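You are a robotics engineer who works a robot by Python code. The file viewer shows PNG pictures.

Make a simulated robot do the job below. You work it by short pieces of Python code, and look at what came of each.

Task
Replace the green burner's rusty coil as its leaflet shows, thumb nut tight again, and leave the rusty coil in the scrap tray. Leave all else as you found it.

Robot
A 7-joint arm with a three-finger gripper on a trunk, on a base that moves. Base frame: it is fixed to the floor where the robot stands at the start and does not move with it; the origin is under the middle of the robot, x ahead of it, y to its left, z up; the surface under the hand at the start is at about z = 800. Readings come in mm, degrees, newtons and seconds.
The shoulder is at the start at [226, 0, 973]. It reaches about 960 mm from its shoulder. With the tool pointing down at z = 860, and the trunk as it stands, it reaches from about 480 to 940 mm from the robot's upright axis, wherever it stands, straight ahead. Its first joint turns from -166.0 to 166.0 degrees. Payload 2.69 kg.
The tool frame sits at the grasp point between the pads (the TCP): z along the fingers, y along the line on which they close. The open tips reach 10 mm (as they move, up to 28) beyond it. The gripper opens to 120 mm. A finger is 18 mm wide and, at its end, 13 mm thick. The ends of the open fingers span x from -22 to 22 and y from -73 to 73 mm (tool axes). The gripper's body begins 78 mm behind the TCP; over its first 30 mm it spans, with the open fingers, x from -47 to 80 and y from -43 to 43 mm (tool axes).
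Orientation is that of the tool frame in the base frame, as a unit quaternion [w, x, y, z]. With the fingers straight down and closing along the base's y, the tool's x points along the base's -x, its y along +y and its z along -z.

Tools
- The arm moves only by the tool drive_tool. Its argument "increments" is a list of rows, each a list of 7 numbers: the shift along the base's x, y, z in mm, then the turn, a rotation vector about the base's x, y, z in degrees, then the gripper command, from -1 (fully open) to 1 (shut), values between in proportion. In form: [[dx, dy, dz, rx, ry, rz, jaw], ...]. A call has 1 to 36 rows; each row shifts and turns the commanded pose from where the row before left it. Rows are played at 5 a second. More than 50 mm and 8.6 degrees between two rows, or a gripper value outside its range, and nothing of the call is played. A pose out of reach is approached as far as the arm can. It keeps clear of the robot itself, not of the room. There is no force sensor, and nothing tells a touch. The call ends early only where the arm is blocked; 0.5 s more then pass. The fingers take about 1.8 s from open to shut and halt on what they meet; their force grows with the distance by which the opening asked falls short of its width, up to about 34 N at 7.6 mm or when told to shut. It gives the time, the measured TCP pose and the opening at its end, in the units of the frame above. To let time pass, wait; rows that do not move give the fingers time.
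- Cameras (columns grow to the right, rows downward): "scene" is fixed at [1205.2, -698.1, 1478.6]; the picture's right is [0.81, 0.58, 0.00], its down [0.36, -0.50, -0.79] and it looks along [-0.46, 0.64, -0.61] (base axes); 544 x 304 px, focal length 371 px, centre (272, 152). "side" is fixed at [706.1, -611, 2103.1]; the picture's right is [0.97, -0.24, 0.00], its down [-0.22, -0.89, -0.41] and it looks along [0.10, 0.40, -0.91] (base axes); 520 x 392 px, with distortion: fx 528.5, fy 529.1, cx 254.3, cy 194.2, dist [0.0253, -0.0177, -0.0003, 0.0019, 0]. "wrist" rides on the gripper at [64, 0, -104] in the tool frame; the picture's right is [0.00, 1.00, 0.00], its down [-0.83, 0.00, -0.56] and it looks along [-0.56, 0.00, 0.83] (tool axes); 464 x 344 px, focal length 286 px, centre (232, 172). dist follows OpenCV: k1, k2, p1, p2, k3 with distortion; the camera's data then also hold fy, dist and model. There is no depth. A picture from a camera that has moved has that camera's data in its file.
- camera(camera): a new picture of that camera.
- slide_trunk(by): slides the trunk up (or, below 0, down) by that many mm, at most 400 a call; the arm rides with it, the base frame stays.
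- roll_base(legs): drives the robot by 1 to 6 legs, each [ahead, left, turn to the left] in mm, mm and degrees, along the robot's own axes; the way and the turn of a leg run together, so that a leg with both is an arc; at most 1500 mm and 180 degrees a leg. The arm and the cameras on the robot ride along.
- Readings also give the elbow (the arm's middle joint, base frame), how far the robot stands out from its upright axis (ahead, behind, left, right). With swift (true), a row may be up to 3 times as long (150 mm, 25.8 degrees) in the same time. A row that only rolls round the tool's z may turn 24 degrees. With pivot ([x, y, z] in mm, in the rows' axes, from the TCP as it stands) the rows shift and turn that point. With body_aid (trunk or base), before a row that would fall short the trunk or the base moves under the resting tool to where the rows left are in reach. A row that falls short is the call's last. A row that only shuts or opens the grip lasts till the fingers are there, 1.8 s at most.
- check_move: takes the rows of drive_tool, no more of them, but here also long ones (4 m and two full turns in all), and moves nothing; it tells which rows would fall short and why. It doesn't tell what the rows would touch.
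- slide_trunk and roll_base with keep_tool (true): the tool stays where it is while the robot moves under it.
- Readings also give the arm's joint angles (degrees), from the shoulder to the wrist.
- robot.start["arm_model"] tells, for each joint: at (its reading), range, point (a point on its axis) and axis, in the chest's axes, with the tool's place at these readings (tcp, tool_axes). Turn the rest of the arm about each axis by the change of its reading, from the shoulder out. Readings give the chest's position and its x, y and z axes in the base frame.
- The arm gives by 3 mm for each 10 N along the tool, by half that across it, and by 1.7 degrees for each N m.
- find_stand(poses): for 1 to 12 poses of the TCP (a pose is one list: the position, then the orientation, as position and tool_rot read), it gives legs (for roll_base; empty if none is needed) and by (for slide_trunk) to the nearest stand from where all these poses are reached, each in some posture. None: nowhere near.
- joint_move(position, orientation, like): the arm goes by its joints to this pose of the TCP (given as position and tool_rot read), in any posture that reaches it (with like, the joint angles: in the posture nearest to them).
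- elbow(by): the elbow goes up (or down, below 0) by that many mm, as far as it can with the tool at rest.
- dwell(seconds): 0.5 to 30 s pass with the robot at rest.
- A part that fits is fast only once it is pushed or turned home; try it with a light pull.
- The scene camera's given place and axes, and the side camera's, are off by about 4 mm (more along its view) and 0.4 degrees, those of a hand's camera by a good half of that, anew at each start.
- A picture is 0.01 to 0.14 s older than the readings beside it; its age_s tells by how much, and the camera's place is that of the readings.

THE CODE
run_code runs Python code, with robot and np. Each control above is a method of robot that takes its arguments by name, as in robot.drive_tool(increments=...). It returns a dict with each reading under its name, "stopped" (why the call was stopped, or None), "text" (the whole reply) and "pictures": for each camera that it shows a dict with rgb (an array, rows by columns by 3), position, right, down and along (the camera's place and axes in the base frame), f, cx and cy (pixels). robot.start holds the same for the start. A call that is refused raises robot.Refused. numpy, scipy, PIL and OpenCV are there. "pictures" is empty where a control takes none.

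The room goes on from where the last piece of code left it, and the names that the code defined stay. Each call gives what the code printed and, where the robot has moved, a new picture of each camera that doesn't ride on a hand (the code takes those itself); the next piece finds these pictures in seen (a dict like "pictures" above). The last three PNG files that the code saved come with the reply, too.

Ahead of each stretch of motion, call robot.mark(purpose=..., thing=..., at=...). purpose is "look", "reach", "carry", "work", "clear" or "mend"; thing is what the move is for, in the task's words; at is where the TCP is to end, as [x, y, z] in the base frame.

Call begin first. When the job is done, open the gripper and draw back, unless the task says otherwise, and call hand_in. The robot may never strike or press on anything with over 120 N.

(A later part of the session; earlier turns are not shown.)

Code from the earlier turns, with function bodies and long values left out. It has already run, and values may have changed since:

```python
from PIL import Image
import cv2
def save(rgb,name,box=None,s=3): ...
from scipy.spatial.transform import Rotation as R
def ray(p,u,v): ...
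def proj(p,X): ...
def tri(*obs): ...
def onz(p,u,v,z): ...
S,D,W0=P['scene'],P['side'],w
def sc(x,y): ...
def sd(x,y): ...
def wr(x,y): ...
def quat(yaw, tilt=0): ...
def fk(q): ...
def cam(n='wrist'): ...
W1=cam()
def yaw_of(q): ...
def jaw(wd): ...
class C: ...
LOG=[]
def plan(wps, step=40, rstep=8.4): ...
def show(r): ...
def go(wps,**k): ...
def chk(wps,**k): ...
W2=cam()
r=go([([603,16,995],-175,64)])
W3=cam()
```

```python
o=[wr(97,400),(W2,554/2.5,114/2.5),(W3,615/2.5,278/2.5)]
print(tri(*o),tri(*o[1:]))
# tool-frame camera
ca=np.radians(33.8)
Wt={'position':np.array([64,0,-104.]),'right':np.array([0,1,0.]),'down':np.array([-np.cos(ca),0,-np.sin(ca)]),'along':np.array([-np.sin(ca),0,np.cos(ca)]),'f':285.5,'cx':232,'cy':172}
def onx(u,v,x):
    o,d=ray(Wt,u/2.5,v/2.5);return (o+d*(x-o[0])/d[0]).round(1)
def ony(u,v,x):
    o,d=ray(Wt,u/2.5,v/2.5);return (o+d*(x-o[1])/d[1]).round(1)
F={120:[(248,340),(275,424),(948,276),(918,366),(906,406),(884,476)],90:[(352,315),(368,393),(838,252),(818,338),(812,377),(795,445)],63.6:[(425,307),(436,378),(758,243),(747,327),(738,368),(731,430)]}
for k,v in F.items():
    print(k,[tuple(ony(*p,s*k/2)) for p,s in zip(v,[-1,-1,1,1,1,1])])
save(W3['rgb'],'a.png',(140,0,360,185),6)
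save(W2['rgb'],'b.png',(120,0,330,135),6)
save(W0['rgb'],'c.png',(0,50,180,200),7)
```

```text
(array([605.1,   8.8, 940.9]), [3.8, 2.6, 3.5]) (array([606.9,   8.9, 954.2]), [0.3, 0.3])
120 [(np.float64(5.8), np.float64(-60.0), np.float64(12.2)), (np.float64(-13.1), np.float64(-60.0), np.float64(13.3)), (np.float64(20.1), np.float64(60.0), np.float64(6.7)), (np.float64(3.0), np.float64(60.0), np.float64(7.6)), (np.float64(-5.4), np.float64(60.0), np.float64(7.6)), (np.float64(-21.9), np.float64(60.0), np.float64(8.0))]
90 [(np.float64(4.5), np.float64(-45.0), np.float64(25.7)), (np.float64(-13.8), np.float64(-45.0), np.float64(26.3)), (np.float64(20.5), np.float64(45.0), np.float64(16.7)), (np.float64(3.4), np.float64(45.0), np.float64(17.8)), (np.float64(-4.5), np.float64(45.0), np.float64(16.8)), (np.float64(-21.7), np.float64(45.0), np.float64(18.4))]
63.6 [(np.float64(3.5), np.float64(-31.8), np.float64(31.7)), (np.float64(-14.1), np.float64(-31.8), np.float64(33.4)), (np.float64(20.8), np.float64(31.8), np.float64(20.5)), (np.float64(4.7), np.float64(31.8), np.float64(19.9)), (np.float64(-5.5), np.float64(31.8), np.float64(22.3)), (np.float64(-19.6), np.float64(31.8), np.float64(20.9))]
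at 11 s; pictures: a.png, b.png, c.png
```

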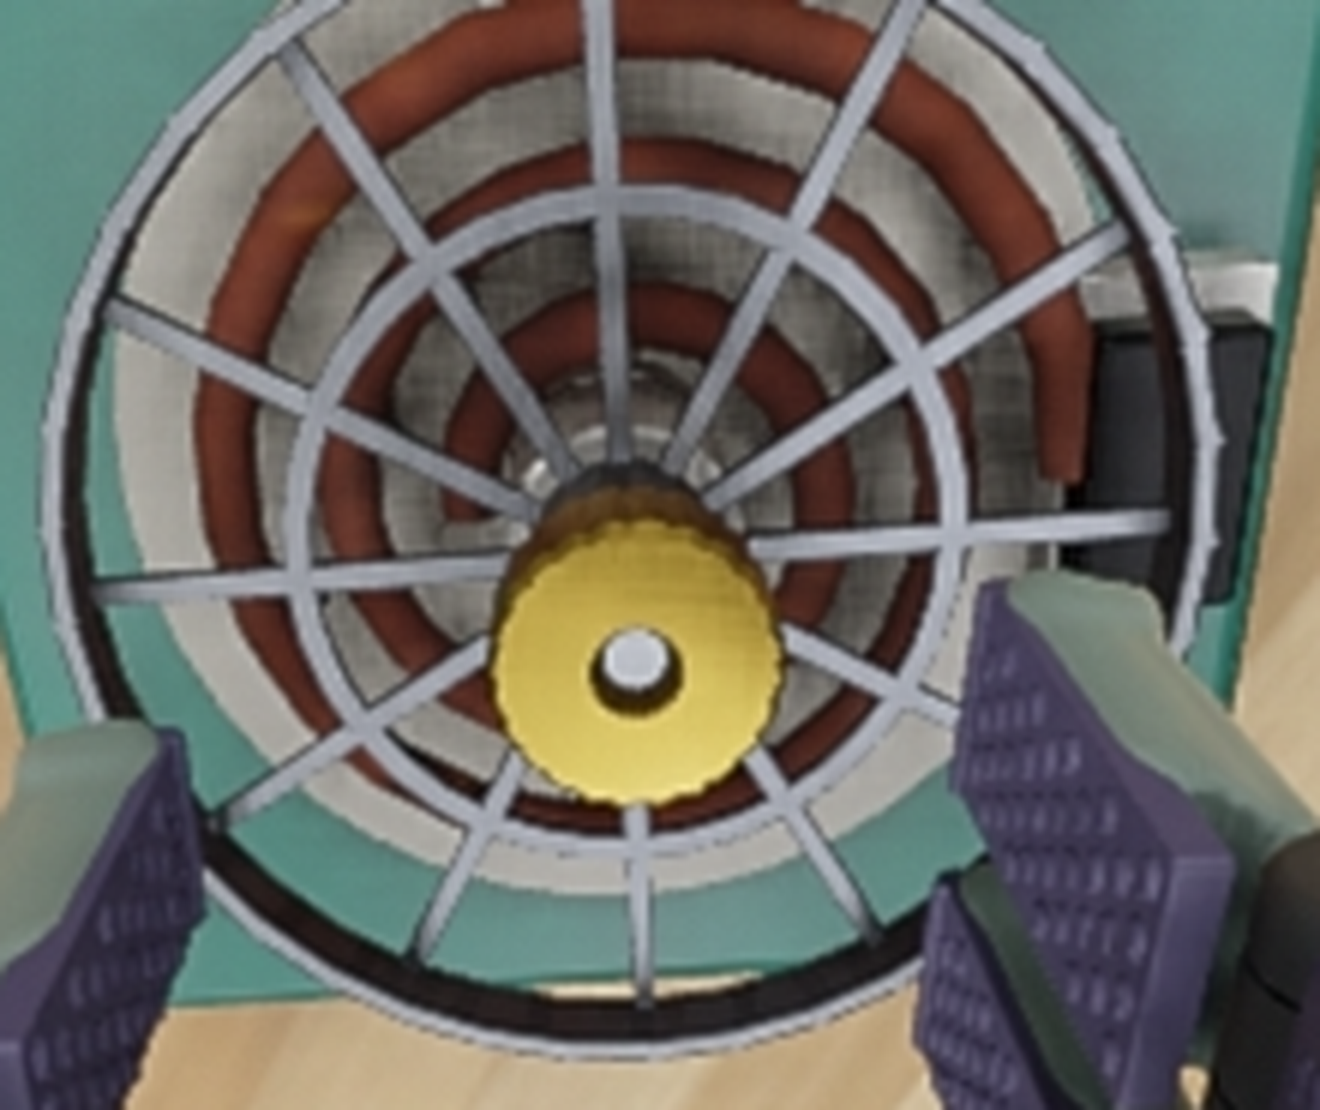

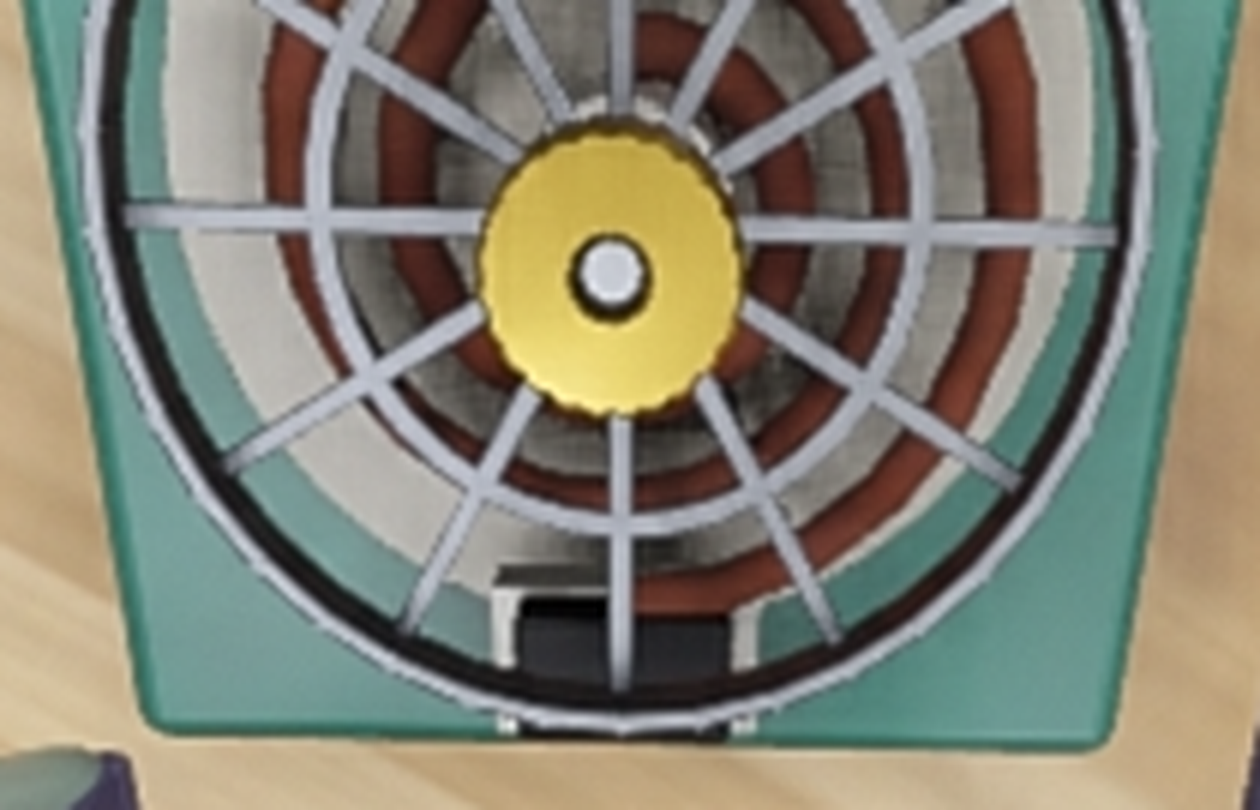

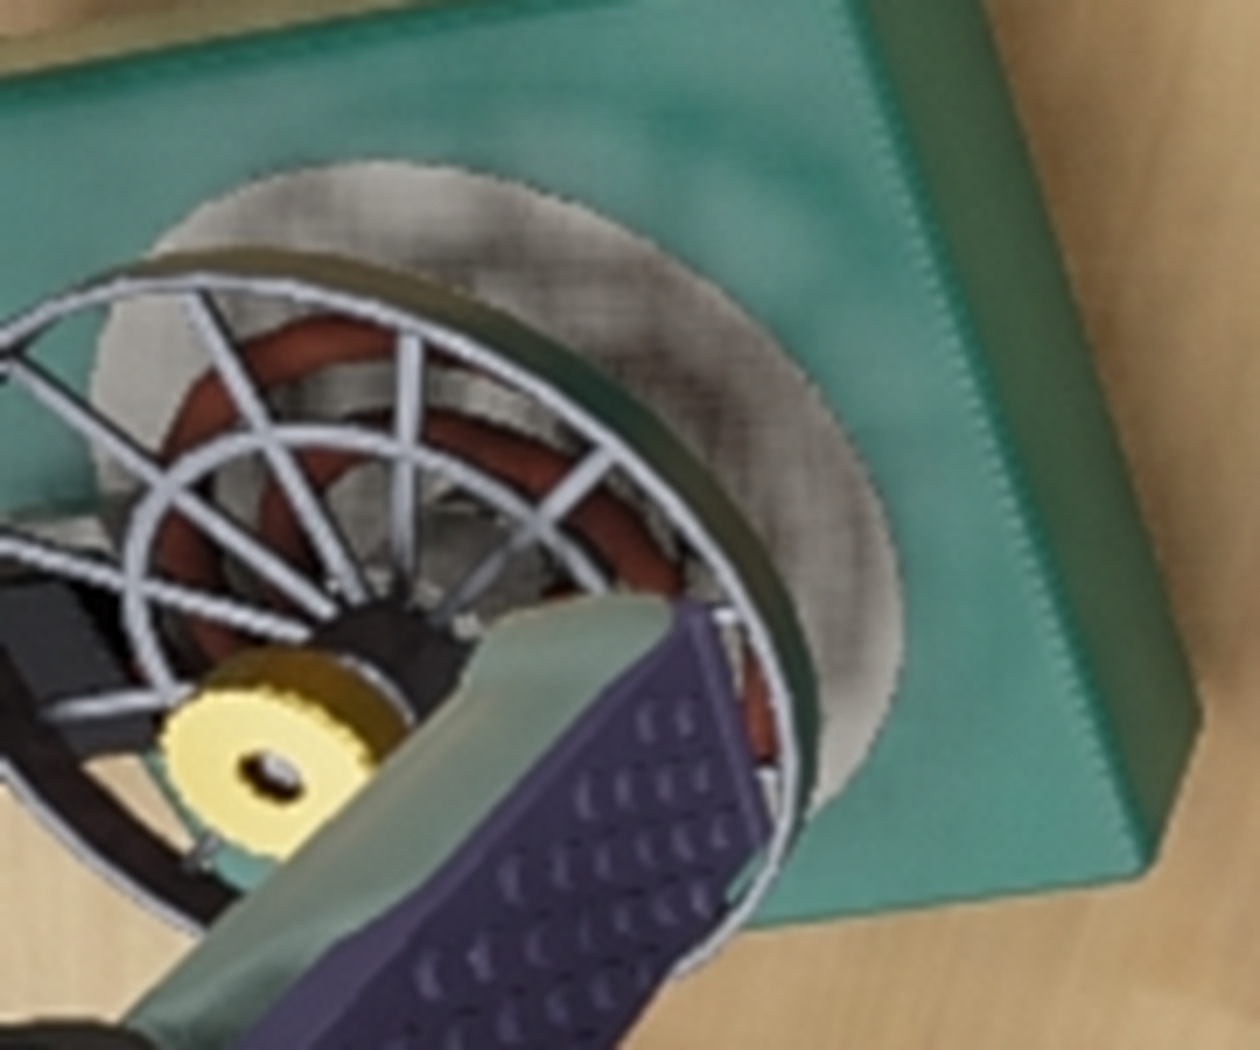

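```python
from scipy.optimize import least_squares
def adj(p,e):
    # e: shift (cam axes) and rotvec deg (cam axes)
    B=np.stack([p['right'],p['down'],p['along']],1); U,_,Vt=np.linalg.svd(B); B=U@Vt
    B2=B@R.from_rotvec(np.radians(e[3:6])).as_matrix()
    q=dict(p); q['position']=np.array(p['position'])+B@e[:3]; q['right'],q['down'],q['along']=B2.T; return q
def px(box,s,pts): return {k:(box[0]+v[0]/s,box[1]+v[1]/s) for k,v in pts.items()}
O2=px((120,0),6,{0:(920,231),-1:(866,388),-2:(756,489),-3:(622,524),-4:(484,487),-5:(372,380),-6:(319,217),-7:(340,45),1:(895,62),'nut':(610,277)})
O3=px((140,0),6,{0:(607,199),-1:(793,233),-2:(919,364),-3:(954,531),-4:(899,692),-5:(785,800),-6:(638,845),-7:(489,825),-8:(362,728),-9:(296,580),-10:(318,410),-11:(432,262),'nut':(637,668)})
O0=px((0,50),7,{-4:(133,583),-5:(167,485),-6:(268,437),-7:(407,450),-8:(535,523),'nut':(270,772)})
views=[(W2,O2),(W3,O3),(W0,O0)]
def res(x,verbose=False):
    e=x[:6]; cx,cy,zr,rr,th,zn=x[6:12]; tz=x[12:15]; dw=x[15]
    out=list(e[:3]/2.0)+list(e[3:]/0.25)+[dw/0.5]
    for i,(p,O) in enumerate(views):
        n=x[16+6*i:22+6*i]; out+=list(n[:3]/0.5)+list(n[3:]/0.12)
        q=adj(adj(p,e),n)
        for k,uv in O.items():
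            X=[cx,cy,zn] if k=='nut' else [cx+rr*np.cos(np.radians(th+30*k)),cy+rr*np.sin(np.radians(th+30*k)),zr]
            out+=list((proj(q,X)[0]-uv)/0.4)
    q=adj(Wt,e)
    for (k,v),z in zip(F.items(),tz):
        for uv,s,xx in zip(v,[-1,-1,1,1,1,1],[9,-9,22,4,-4,-22]):
            out+=list((proj(q,[xx,s*(k/2+dw),z])[0]-np.array(uv)/2.5)/1.2)
    return np.array(out)
x0=np.r_[np.zeros(6),606,8,905,35,9,940,10,21,26,0,np.zeros(18)]
s=least_squares(res,x0); np.set_printoptions(suppress=True,precision=2,linewidth=150)
cov=np.linalg.inv(s.jac.T@s.jac)
print(s.x[:16]);print(np.sqrt(np.diag(cov))[:16]);print(s.x[16:].reshape(-1,6));print(s.cost,len(s.fun)); print(s.fun[-36:].reshape(-1,12))
```

```text
[ -1.23  -2.7   -1.81  -0.01  -0.07  -0.17 604.44   9.18 906.6   37.43   9.03 939.93  11.31  22.86  27.98   0.49]
[0.45 1.2  1.69 0.17 0.15 0.12 0.45 0.5  2.44 0.23 0.18 2.35 2.1  2.16 2.2  0.27]
[[-0.12 -0.13  0.11 -0.   -0.03  0.03]
 [-0.11 -0.17 -0.08  0.02  0.03  0.01]
 [-0.15  0.07 -0.18  0.01 -0.09 -0.04]]
29.742766947304556 119
[[ 1.14  0.42  0.02  0.29 -0.78 -0.59 -0.17  0.55  0.11 -0.42 -0.11  1.3 ]
 [ 0.02 -0.2  -0.22  0.47 -0.38 -0.56  0.13  0.35 -0.33 -0.81  0.31  0.67]
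 [ 0.08 -1.09 -0.25  1.4   0.3  -0.77 -0.21  0.17  1.11 -1.89  0.02  1.2 ]]
at 11 s; pictures: none, as the robot has not moved
```

```python
def tipz(wd): return 28-55+np.sqrt(55**2-(wd/2-19.2)**2)
def res2(x): return np.r_[res(x),(x[12:15]-np.array([tipz(120),tipz(90),tipz(63.6)]))/0.8]
s=least_squares(res2,s.x); cov=np.linalg.inv(s.jac.T@s.jac)
print(s.x[:16]);print(np.sqrt(np.diag(cov))[:16])
E=s.x[:6].copy(); AX=s.x[6:8].copy()
from PIL import ImageDraw
def circ(c,r_,z,n=72):
    a=np.linspace(0,2*np.pi,n+1); return np.stack([c[0]+r_*np.cos(a),c[1]+r_*np.sin(a),np.full(n+1,z)],1)
def over(p,curves,box,sc_,name=None,gam=1.0):
    rgb=(255*(p['rgb']/255.)**gam).astype(np.uint8)
    im=Image.fromarray(rgb).crop(box); im=im.resize((int(im.width*sc_),int(im.height*sc_)),Image.LANCZOS); d=ImageDraw.Draw(im)
    cols=['red','cyan','lime','magenta','yellow','blue','orange','white']
    for i,cv in enumerate(curves):
        uv=(proj(p,cv)-np.array(box[:2]))*sc_
        for a in uv: d.ellipse([a[0]-1.3,a[1]-1.3,a[0]+1.3,a[1]+1.3],fill=cols[i%8])
    if name: im.save(name)
    return im
zn=s.x[11]
cv=[circ(AX,14,zn,36),circ(AX,14,zn-12,36),circ(AX,11,s.x[8],36),circ(AX,62,s.x[8]+8)]
over(adj(adj(W0,E),s.x[28:34]),cv,(0,80,130,200),10,'a.png',0.7)
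over(adj(adj(W3,E),s.x[22:28]),cv,(140,0,360,185),6,'b.png',0.7)
save((255*(W1['rgb']/255.)**0.7),'c.png',(300,0,464,100),8)
```

```text
[ -1.21  -2.01  -2.77  -0.02  -0.08  -0.17 604.43   9.17 907.89  37.41   9.03 941.21  10.    21.56  26.62   0.45]
[0.45 0.5  0.79 0.17 0.15 0.12 0.45 0.5  1.38 0.23 0.18 1.25 0.54 0.55 0.57 0.26]
at 11 s; pictures: a.png, b.png, c.png
```

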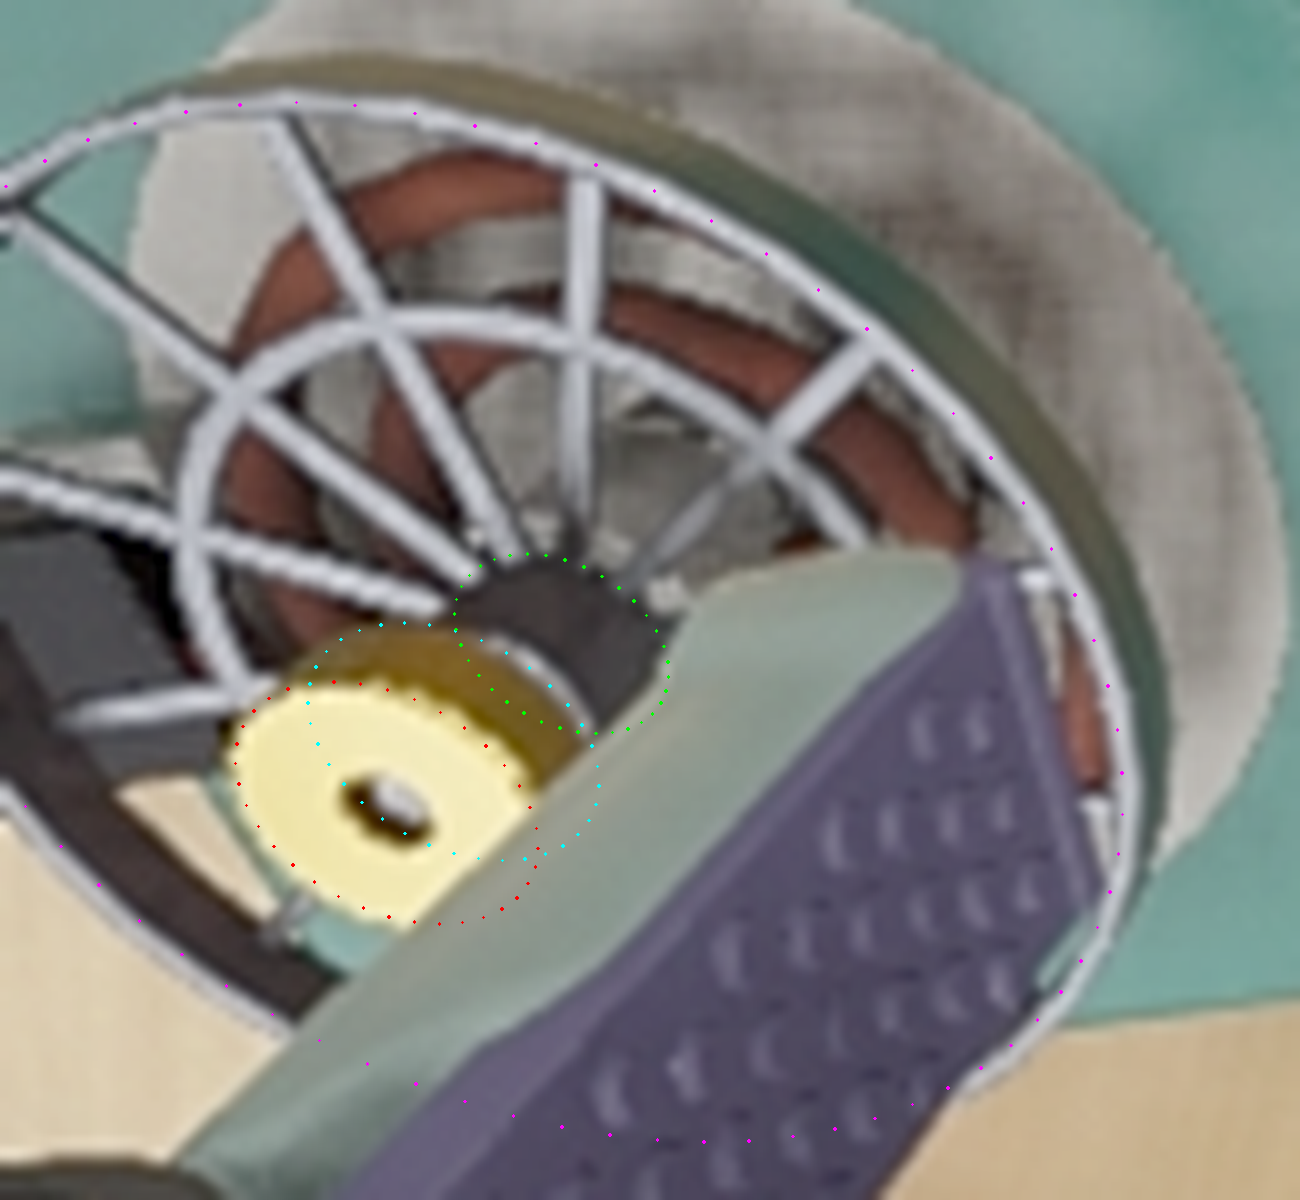

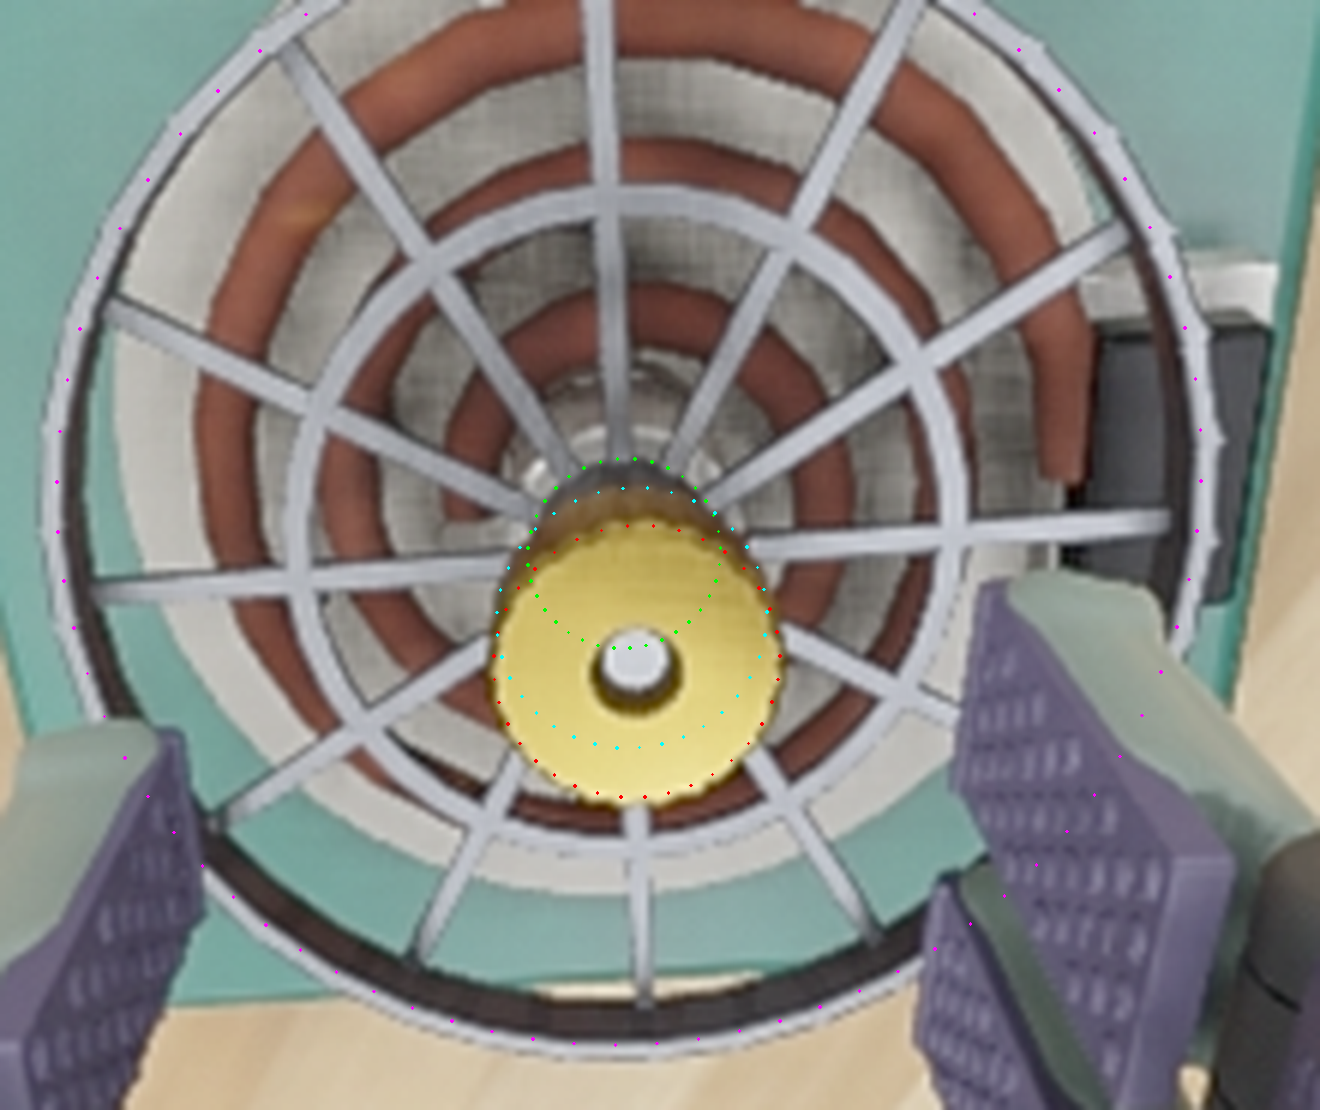

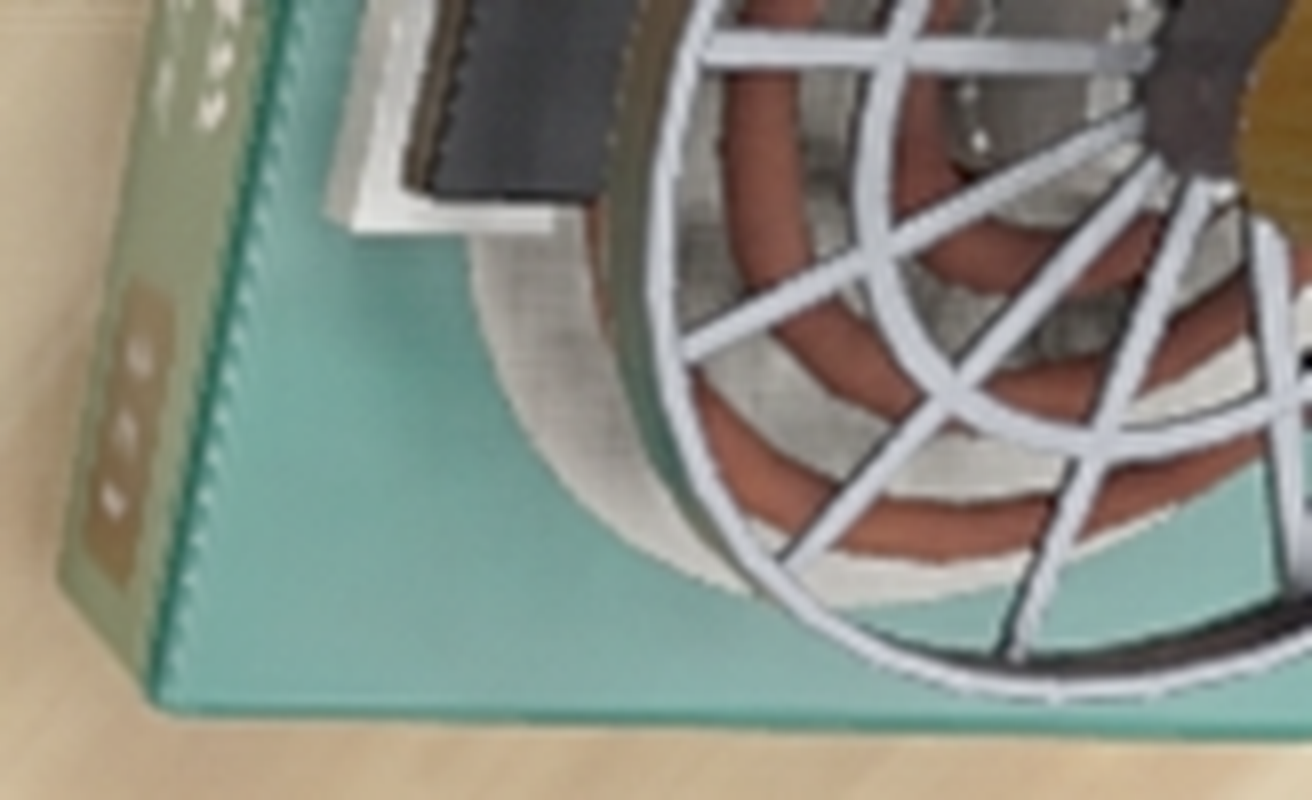

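```python
O1=px((300,0),8,{-3:(893,52),-2:(878,252),-1:(953,395),0:(1098,445),1:(1283,403)})
views=[(W2,O2),(W3,O3),(W0,O0),(W1,O1)]
s=least_squares(res2,np.r_[s.x,np.zeros(6)]); cov=np.linalg.inv(s.jac.T@s.jac)
print(s.x[:16]);print(np.sqrt(np.diag(cov))[:16]);print(s.x[16:].reshape(-1,6))
E=s.x[:6].copy(); AX=s.x[6:8].copy(); ZN=s.x[11]
for rr in LOG: print(rr['position'])
chk([([*AX,975],-226,52),([*AX,ZN-11+27.8],-226,48,12)])
```

```text
[ -1.16  -2.1   -2.64  -0.05  -0.1   -0.12 604.29   9.04 907.58  37.44   8.95 940.89  10.02  21.54  26.6    0.4 ]
[0.4  0.47 0.76 0.15 0.13 0.1  0.41 0.42 1.05 0.15 0.16 1.01 0.54 0.55 0.57 0.25]
[[-0.24 -0.17  0.09  0.01 -0.06  0.03]
 [-0.03 -0.19 -0.07  0.02  0.04  0.02]
 [-0.16  0.02 -0.2   0.03 -0.09 -0.03]
 [ 0.03  0.16  0.06 -0.05  0.02  0.02]]
[619.4, -20.8, 1035.4]
[602.1, 15.9, 994.4]
9 every row is in reach
at 11 s; pictures: scene, side
```

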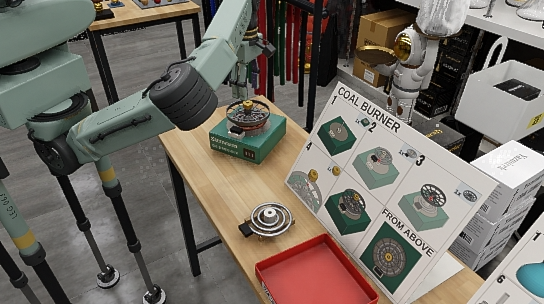

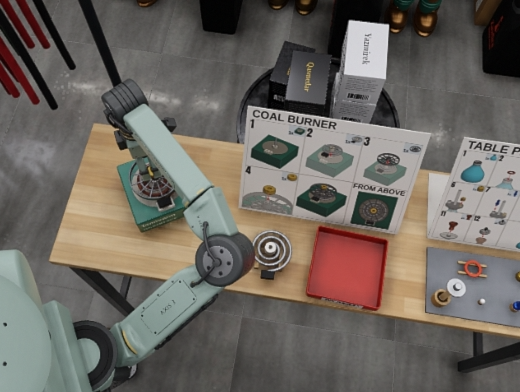

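```python
C.p=C.p+np.array([-0.7,-0.4,0])   # readings sit this far from my book-kept aim
robot.mark(purpose="reach",thing="thumb nut",at=[604.3,9.0,957.5])
r=go([([*AX,972],-226,50),([*AX,957.5],-226,46,8)])
def wc(): return adj(cam(),E)
W4=wc(); over(W4,[circ(AX,14.5,ZN,36),circ(AX,14.5,ZN-12,36)],(132,40,332,220),6,'a.png')
```

```text
t 13.3 pos [605.5, 8.4, 958.6] yaw 133.8 rot [0.0, 0.92, -0.392, -0.001] w 45.4 q [0.2, 117.6, -78.0, 101.7, -60.4, 94.9, 162.0] elb [731.0, -326.0, 1144.7] stopped None | cmd [604.3   9.  957.5] -226 46 trunk [-550.0, 63.0]
at 13 s; pictures: scene, side, a.png
```

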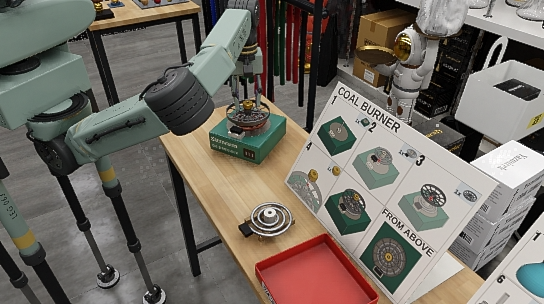

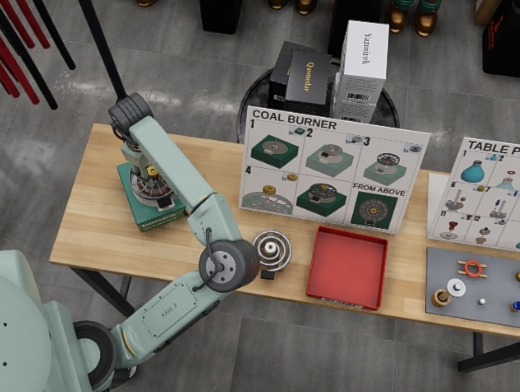

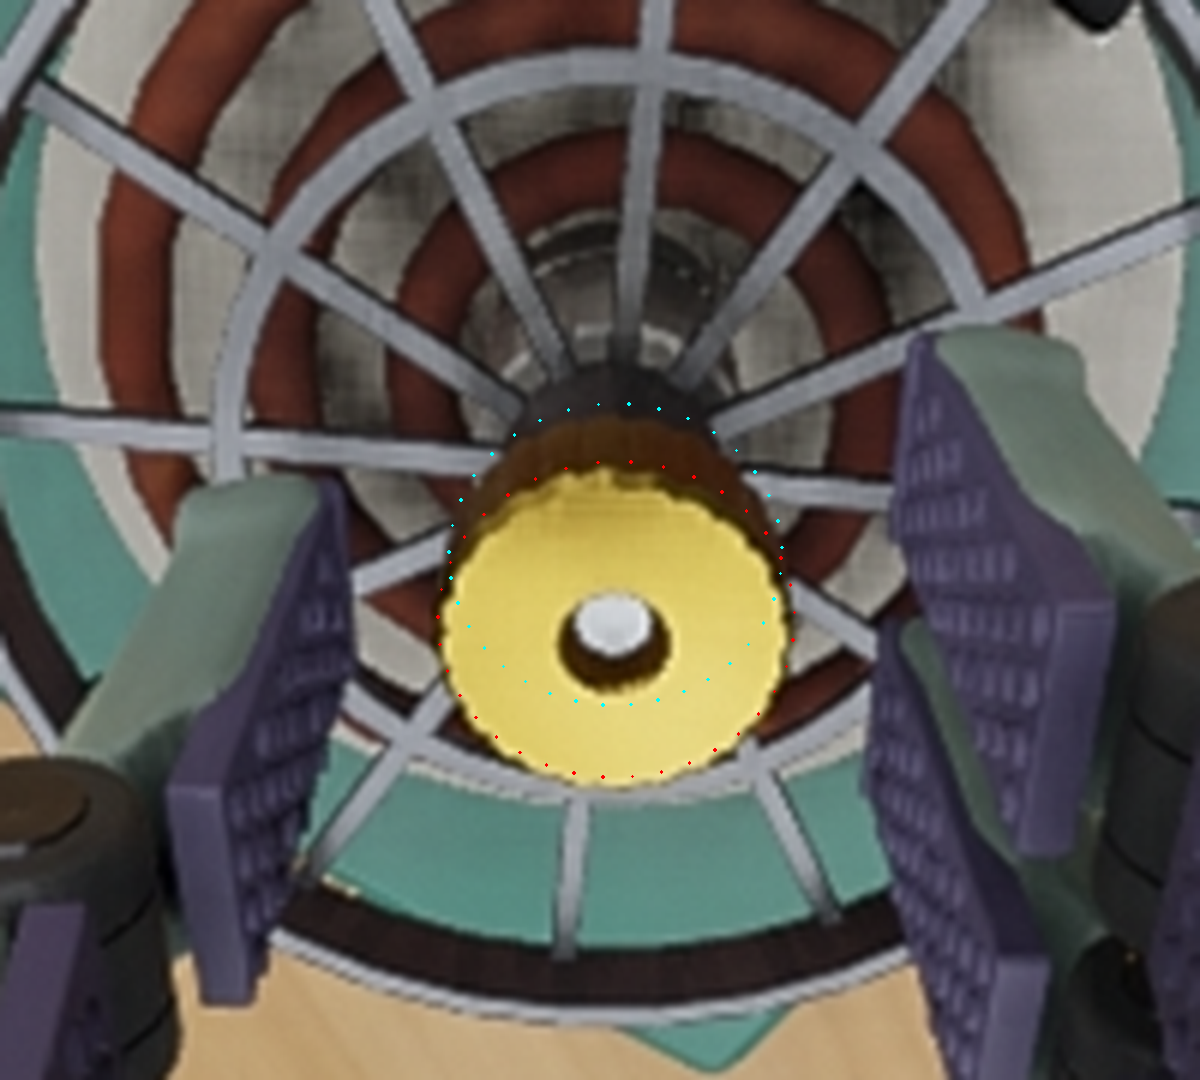

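```python
WT=adj(Wt,E)
def tz_(u,v,z): 
    o,d=ray(WT,u,v);return (o+d*(z-o[2])/d[2]).round(2)
for z in(15,16,17,18): print(tz_(132+615/6,40+643/6,z))
raw4=cam(); print(raw4['position'],raw4['right'],raw4['down'],raw4['along'])
O4=px((132,40),6,{-1:(433,108),-2:(651,70),-3:(860,152),-4:(983,305),0:(273,250),1:(229,438),3:(410,745),4:(578,790),5:(755,760),'nut':(615,643)})
views=[(W2,O2),(W3,O3),(W0,O0),(W1,O1),(raw4,O4)]
s=least_squares(res2,np.r_[s.x,np.zeros(6)]); cov=np.linalg.inv(s.jac.T@s.jac)
print(s.x[:16]);print(np.sqrt(np.diag(cov))[:16]);print(s.x[16:].reshape(-1,6),s.cost)
q4=adj(adj(raw4,s.x[:6]),s.x[-6:]); WT2=adj(Wt,s.x[:6])
def world2tool(q,X,WT_):
    B=np.stack([q['right'],q['down'],q['along']],1);Bt=np.stack([WT_['right'],WT_['down'],WT_['along']],1)
    return WT_['position']+Bt@(B.T@(np.array(X)-q['position']))
print(world2tool(q4,[*s.x[6:8],s.x[11]],WT2))
```

```text
[ 1.01 -0.22 15.  ]
[ 0.46 -0.21 16.  ]
[-0.09 -0.21 17.  ]
[-0.64 -0.2  18.  ]
[ 648.6  -36.6 1063.1] [-0.72 -0.7   0.  ] [-0.58  0.6   0.56] [-0.39  0.4  -0.83]
[ -1.32  -2.18  -2.83  -0.09  -0.05  -0.09 604.23   9.27 908.03  37.39   8.99 941.71  10.    21.55  26.62   0.46]
[0.38 0.46 0.72 0.14 0.12 0.1  0.35 0.34 0.95 0.15 0.15 0.87 0.54 0.55 0.57 0.24]
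[[-0.29 -0.2   0.06  0.03 -0.06  0.01]
 [-0.18 -0.02 -0.02  0.02  0.02 -0.01]
 [-0.2   0.09 -0.26  0.01 -0.11 -0.04]
 [ 0.12  0.18  0.05 -0.05  0.04  0.03]
 [-0.   -0.35 -0.03  0.01  0.01  0.06]] 53.43180513735835
[-0.01 -0.25 17.28]
at 13 s; pictures: none, as the robot has not moved
```

```python
E=s.x[:6].copy(); AX=s.x[6:8].copy(); ZN=s.x[11]; WT=adj(Wt,E)
robot.mark(purpose="work",thing="thumb nut (unscrew)",at=[604.3,9.0,957.5])
r=go([(None,None,0)])
W5=wc()
r=go([(None,-216,0),(None,-202,0),(None,-110,0)])
W6=wc()
def two(ps,box,sc_,name,curves=[],gam=0.8):
    ims=[over(p,curves,box,sc_,None,gam) for p in ps]
    im=Image.new('RGB',(sum(i.width for i in ims),ims[0].height)); x=0
    for i in ims: im.paste(i,(x,0)); x+=i.width
    im.save(name)
two([W5,W6],(172,80,292,200),6,'a.png')
over(W6,[circ(AX,37.4,908,12*3)],(0,0,464,344),2.5,'b.png')
```

```text
t 14.3 pos [606.4, 9.7, 958.7] yaw 133.8 rot [-0.001, 0.92, -0.392, -0.001] w 28.9 q [0.3, 117.7, -78.0, 101.7, -60.5, 94.8, 162.0] elb [731.0, -326.0, 1144.7] stopped None | cmd [604.3   9.  957.5] -226 0 trunk [-550.0, 63.0]
t 15.9 pos [604.6, 9.7, 958.5] yaw -110.0 rot [-0.001, 0.819, 0.574, 0.001] w 28.9 q [-2.8, 107.6, -70.8, 101.8, -68.2, 104.1, 50.4] elb [752.6, -305.8, 1092.7] stopped None | cmd [604.3   9.  957.5] -110 0 trunk [-550.0, 63.0]
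at 16 s; pictures: scene, side, a.png, b.png
```

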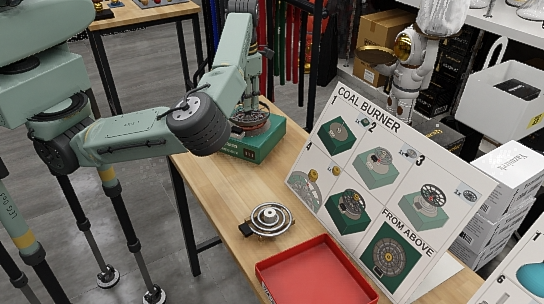

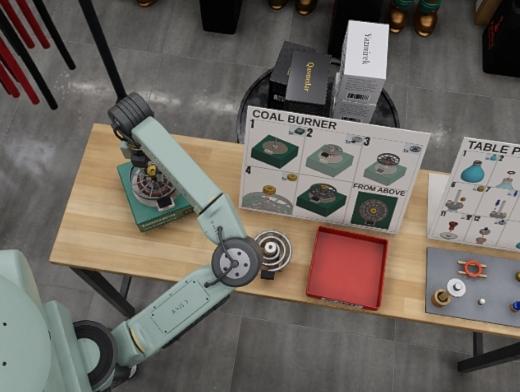

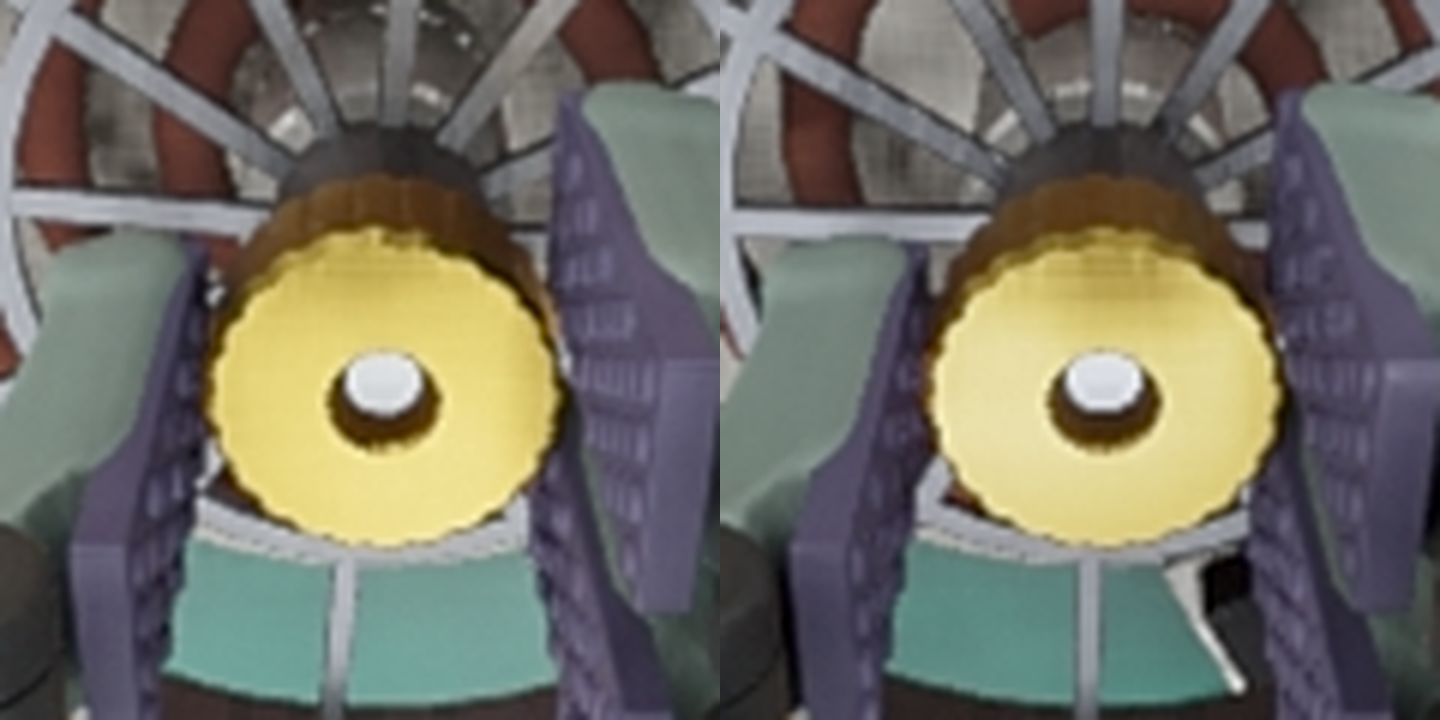

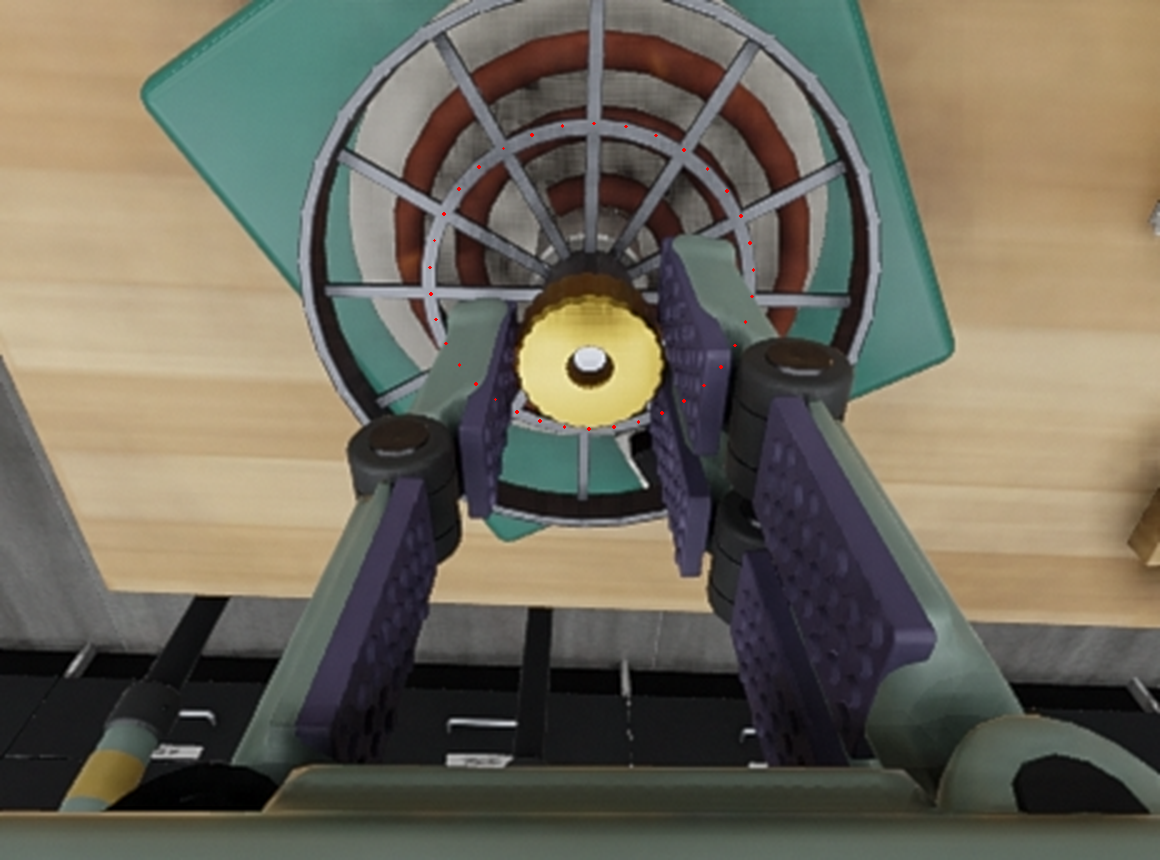

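```python
def knurl(p,z=17.3,c=(0,-0.25),r0=13.6,r1=14.6):
    a=np.radians(np.arange(0,360,1.)); g=p['rgb'].astype(np.float32)[...,:2].mean(2)-p['rgb'][...,2].astype(np.float32)
    out=0
    for rr in np.linspace(r0,r1,4):
        uv=proj(WT,np.stack([c[0]+rr*np.cos(a),c[1]+rr*np.sin(a),np.full(360,z)],1))-0.5
        out=out+cv2.remap(g,uv[None,:,0].astype(np.float32),uv[None,:,1].astype(np.float32),cv2.INTER_CUBIC)[0]
    return out
for p in (W4,W5,W6):
    k=knurl(p); Fq=np.fft.rfft(k-k.mean()); i=np.argsort(-abs(Fq[12:60]))[:3]+12; print(i,abs(Fq[i]).round(),np.degrees(np.angle(Fq[i])).round())
two([W5,W6],(215,125,257,167),16,'a.png',gam=1)
two([W5,W6],(200,100,272,176),10,'b.png',gam=1)
```

```text
[24 19 16] [2988. 1193. 1179.] [  55. -174. -166.]
[23 25 24] [2457. 1761. 1591.] [-14. -40.  54.]
[25 23 18] [2143. 1932. 1363.] [ -32.  -22. -170.]
at 16 s; pictures: a.png, b.png
```

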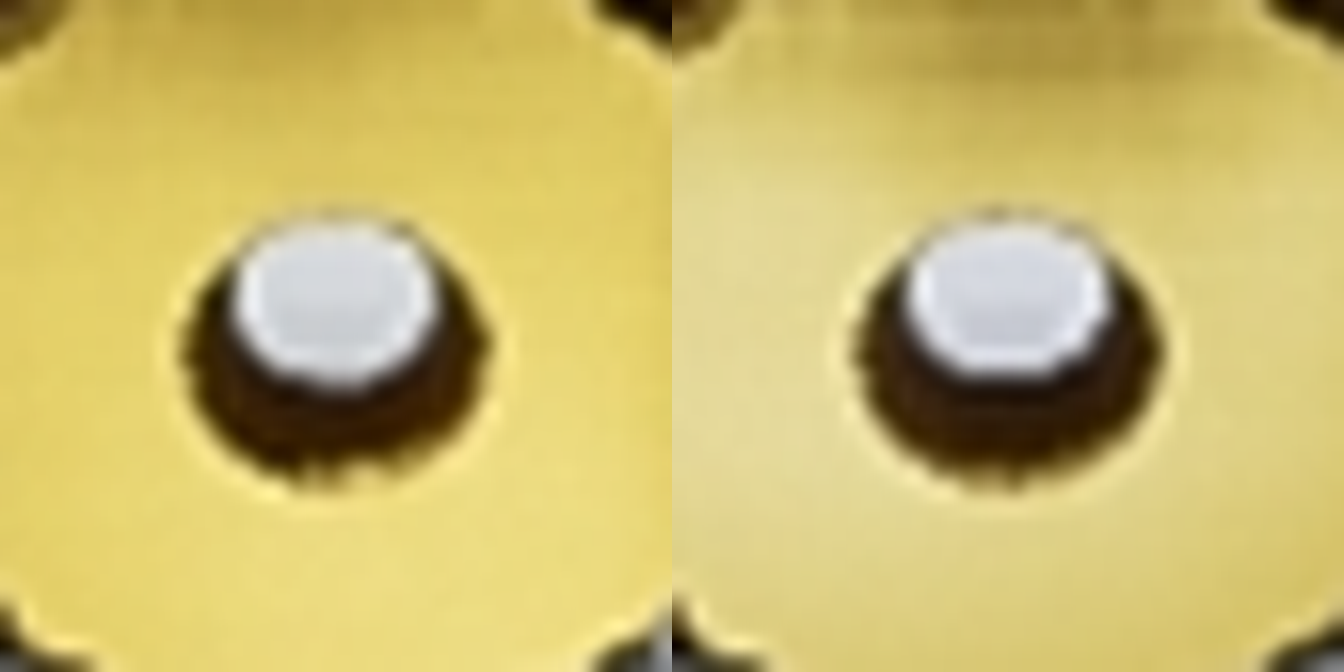

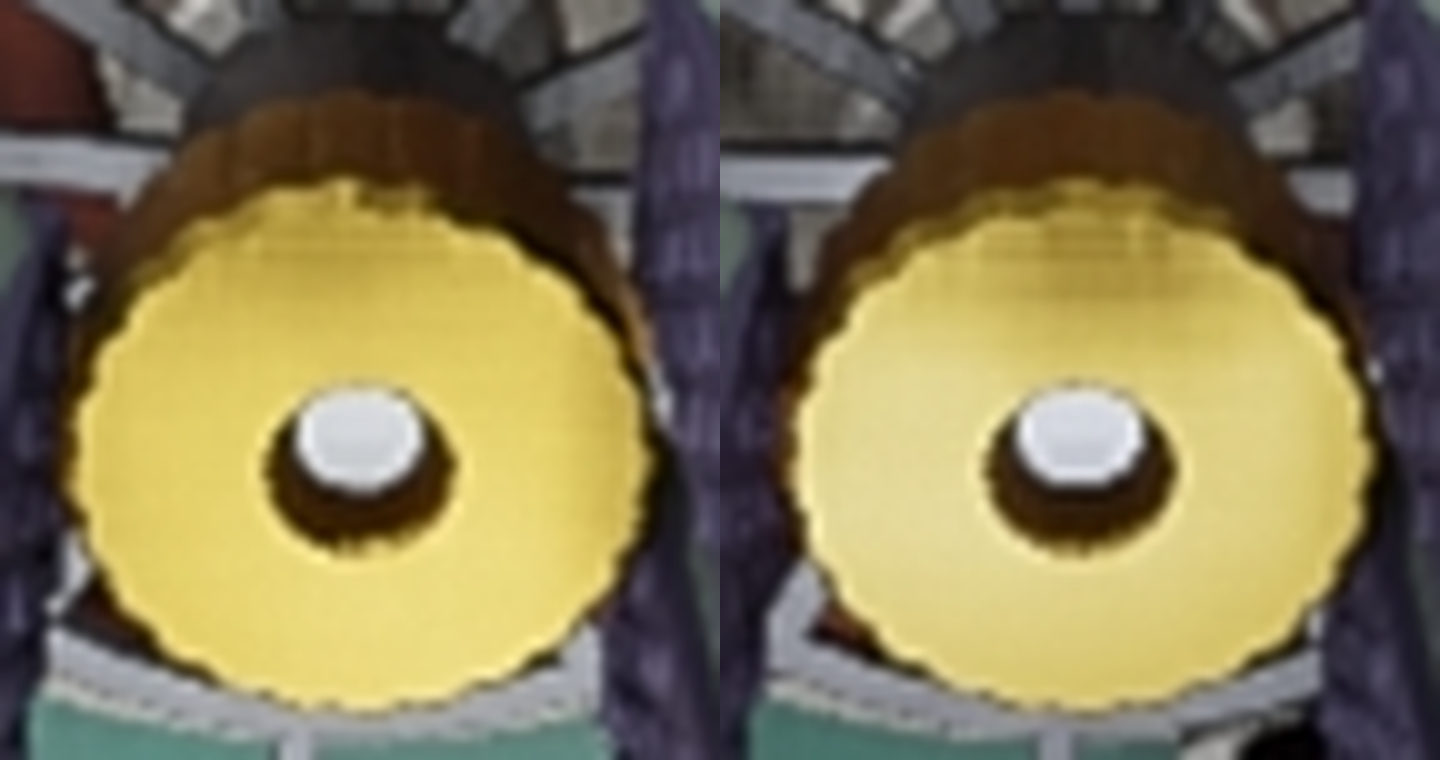

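```python
r=go([(C.p+[0,0,1.0],-102,0),(None,-8,0),(C.p+[0,0,2.5],0,0),(None,100,0)])
W7=wc()
two([W6,W7],(200,100,272,176),10,'a.png',gam=1)
over(W7,[circ(AX,37.4,908,12*3)],(0,0,464,344),2.5,'b.png')
```

```text
t 18.6 pos [605.8, 9.7, 959.8] yaw 100.3 rot [0.0, 0.768, -0.641, 0.0] w 28.9 q [-4.2, 104.2, -68.1, 101.6, -70.9, 107.8, -158.6] elb [755.0, -297.1, 1074.8] stopped None | cmd [604.3   9.  960. ] 100 0 trunk [-550.0, 63.0]
at 19 s; pictures: scene, side, a.png, b.png
```

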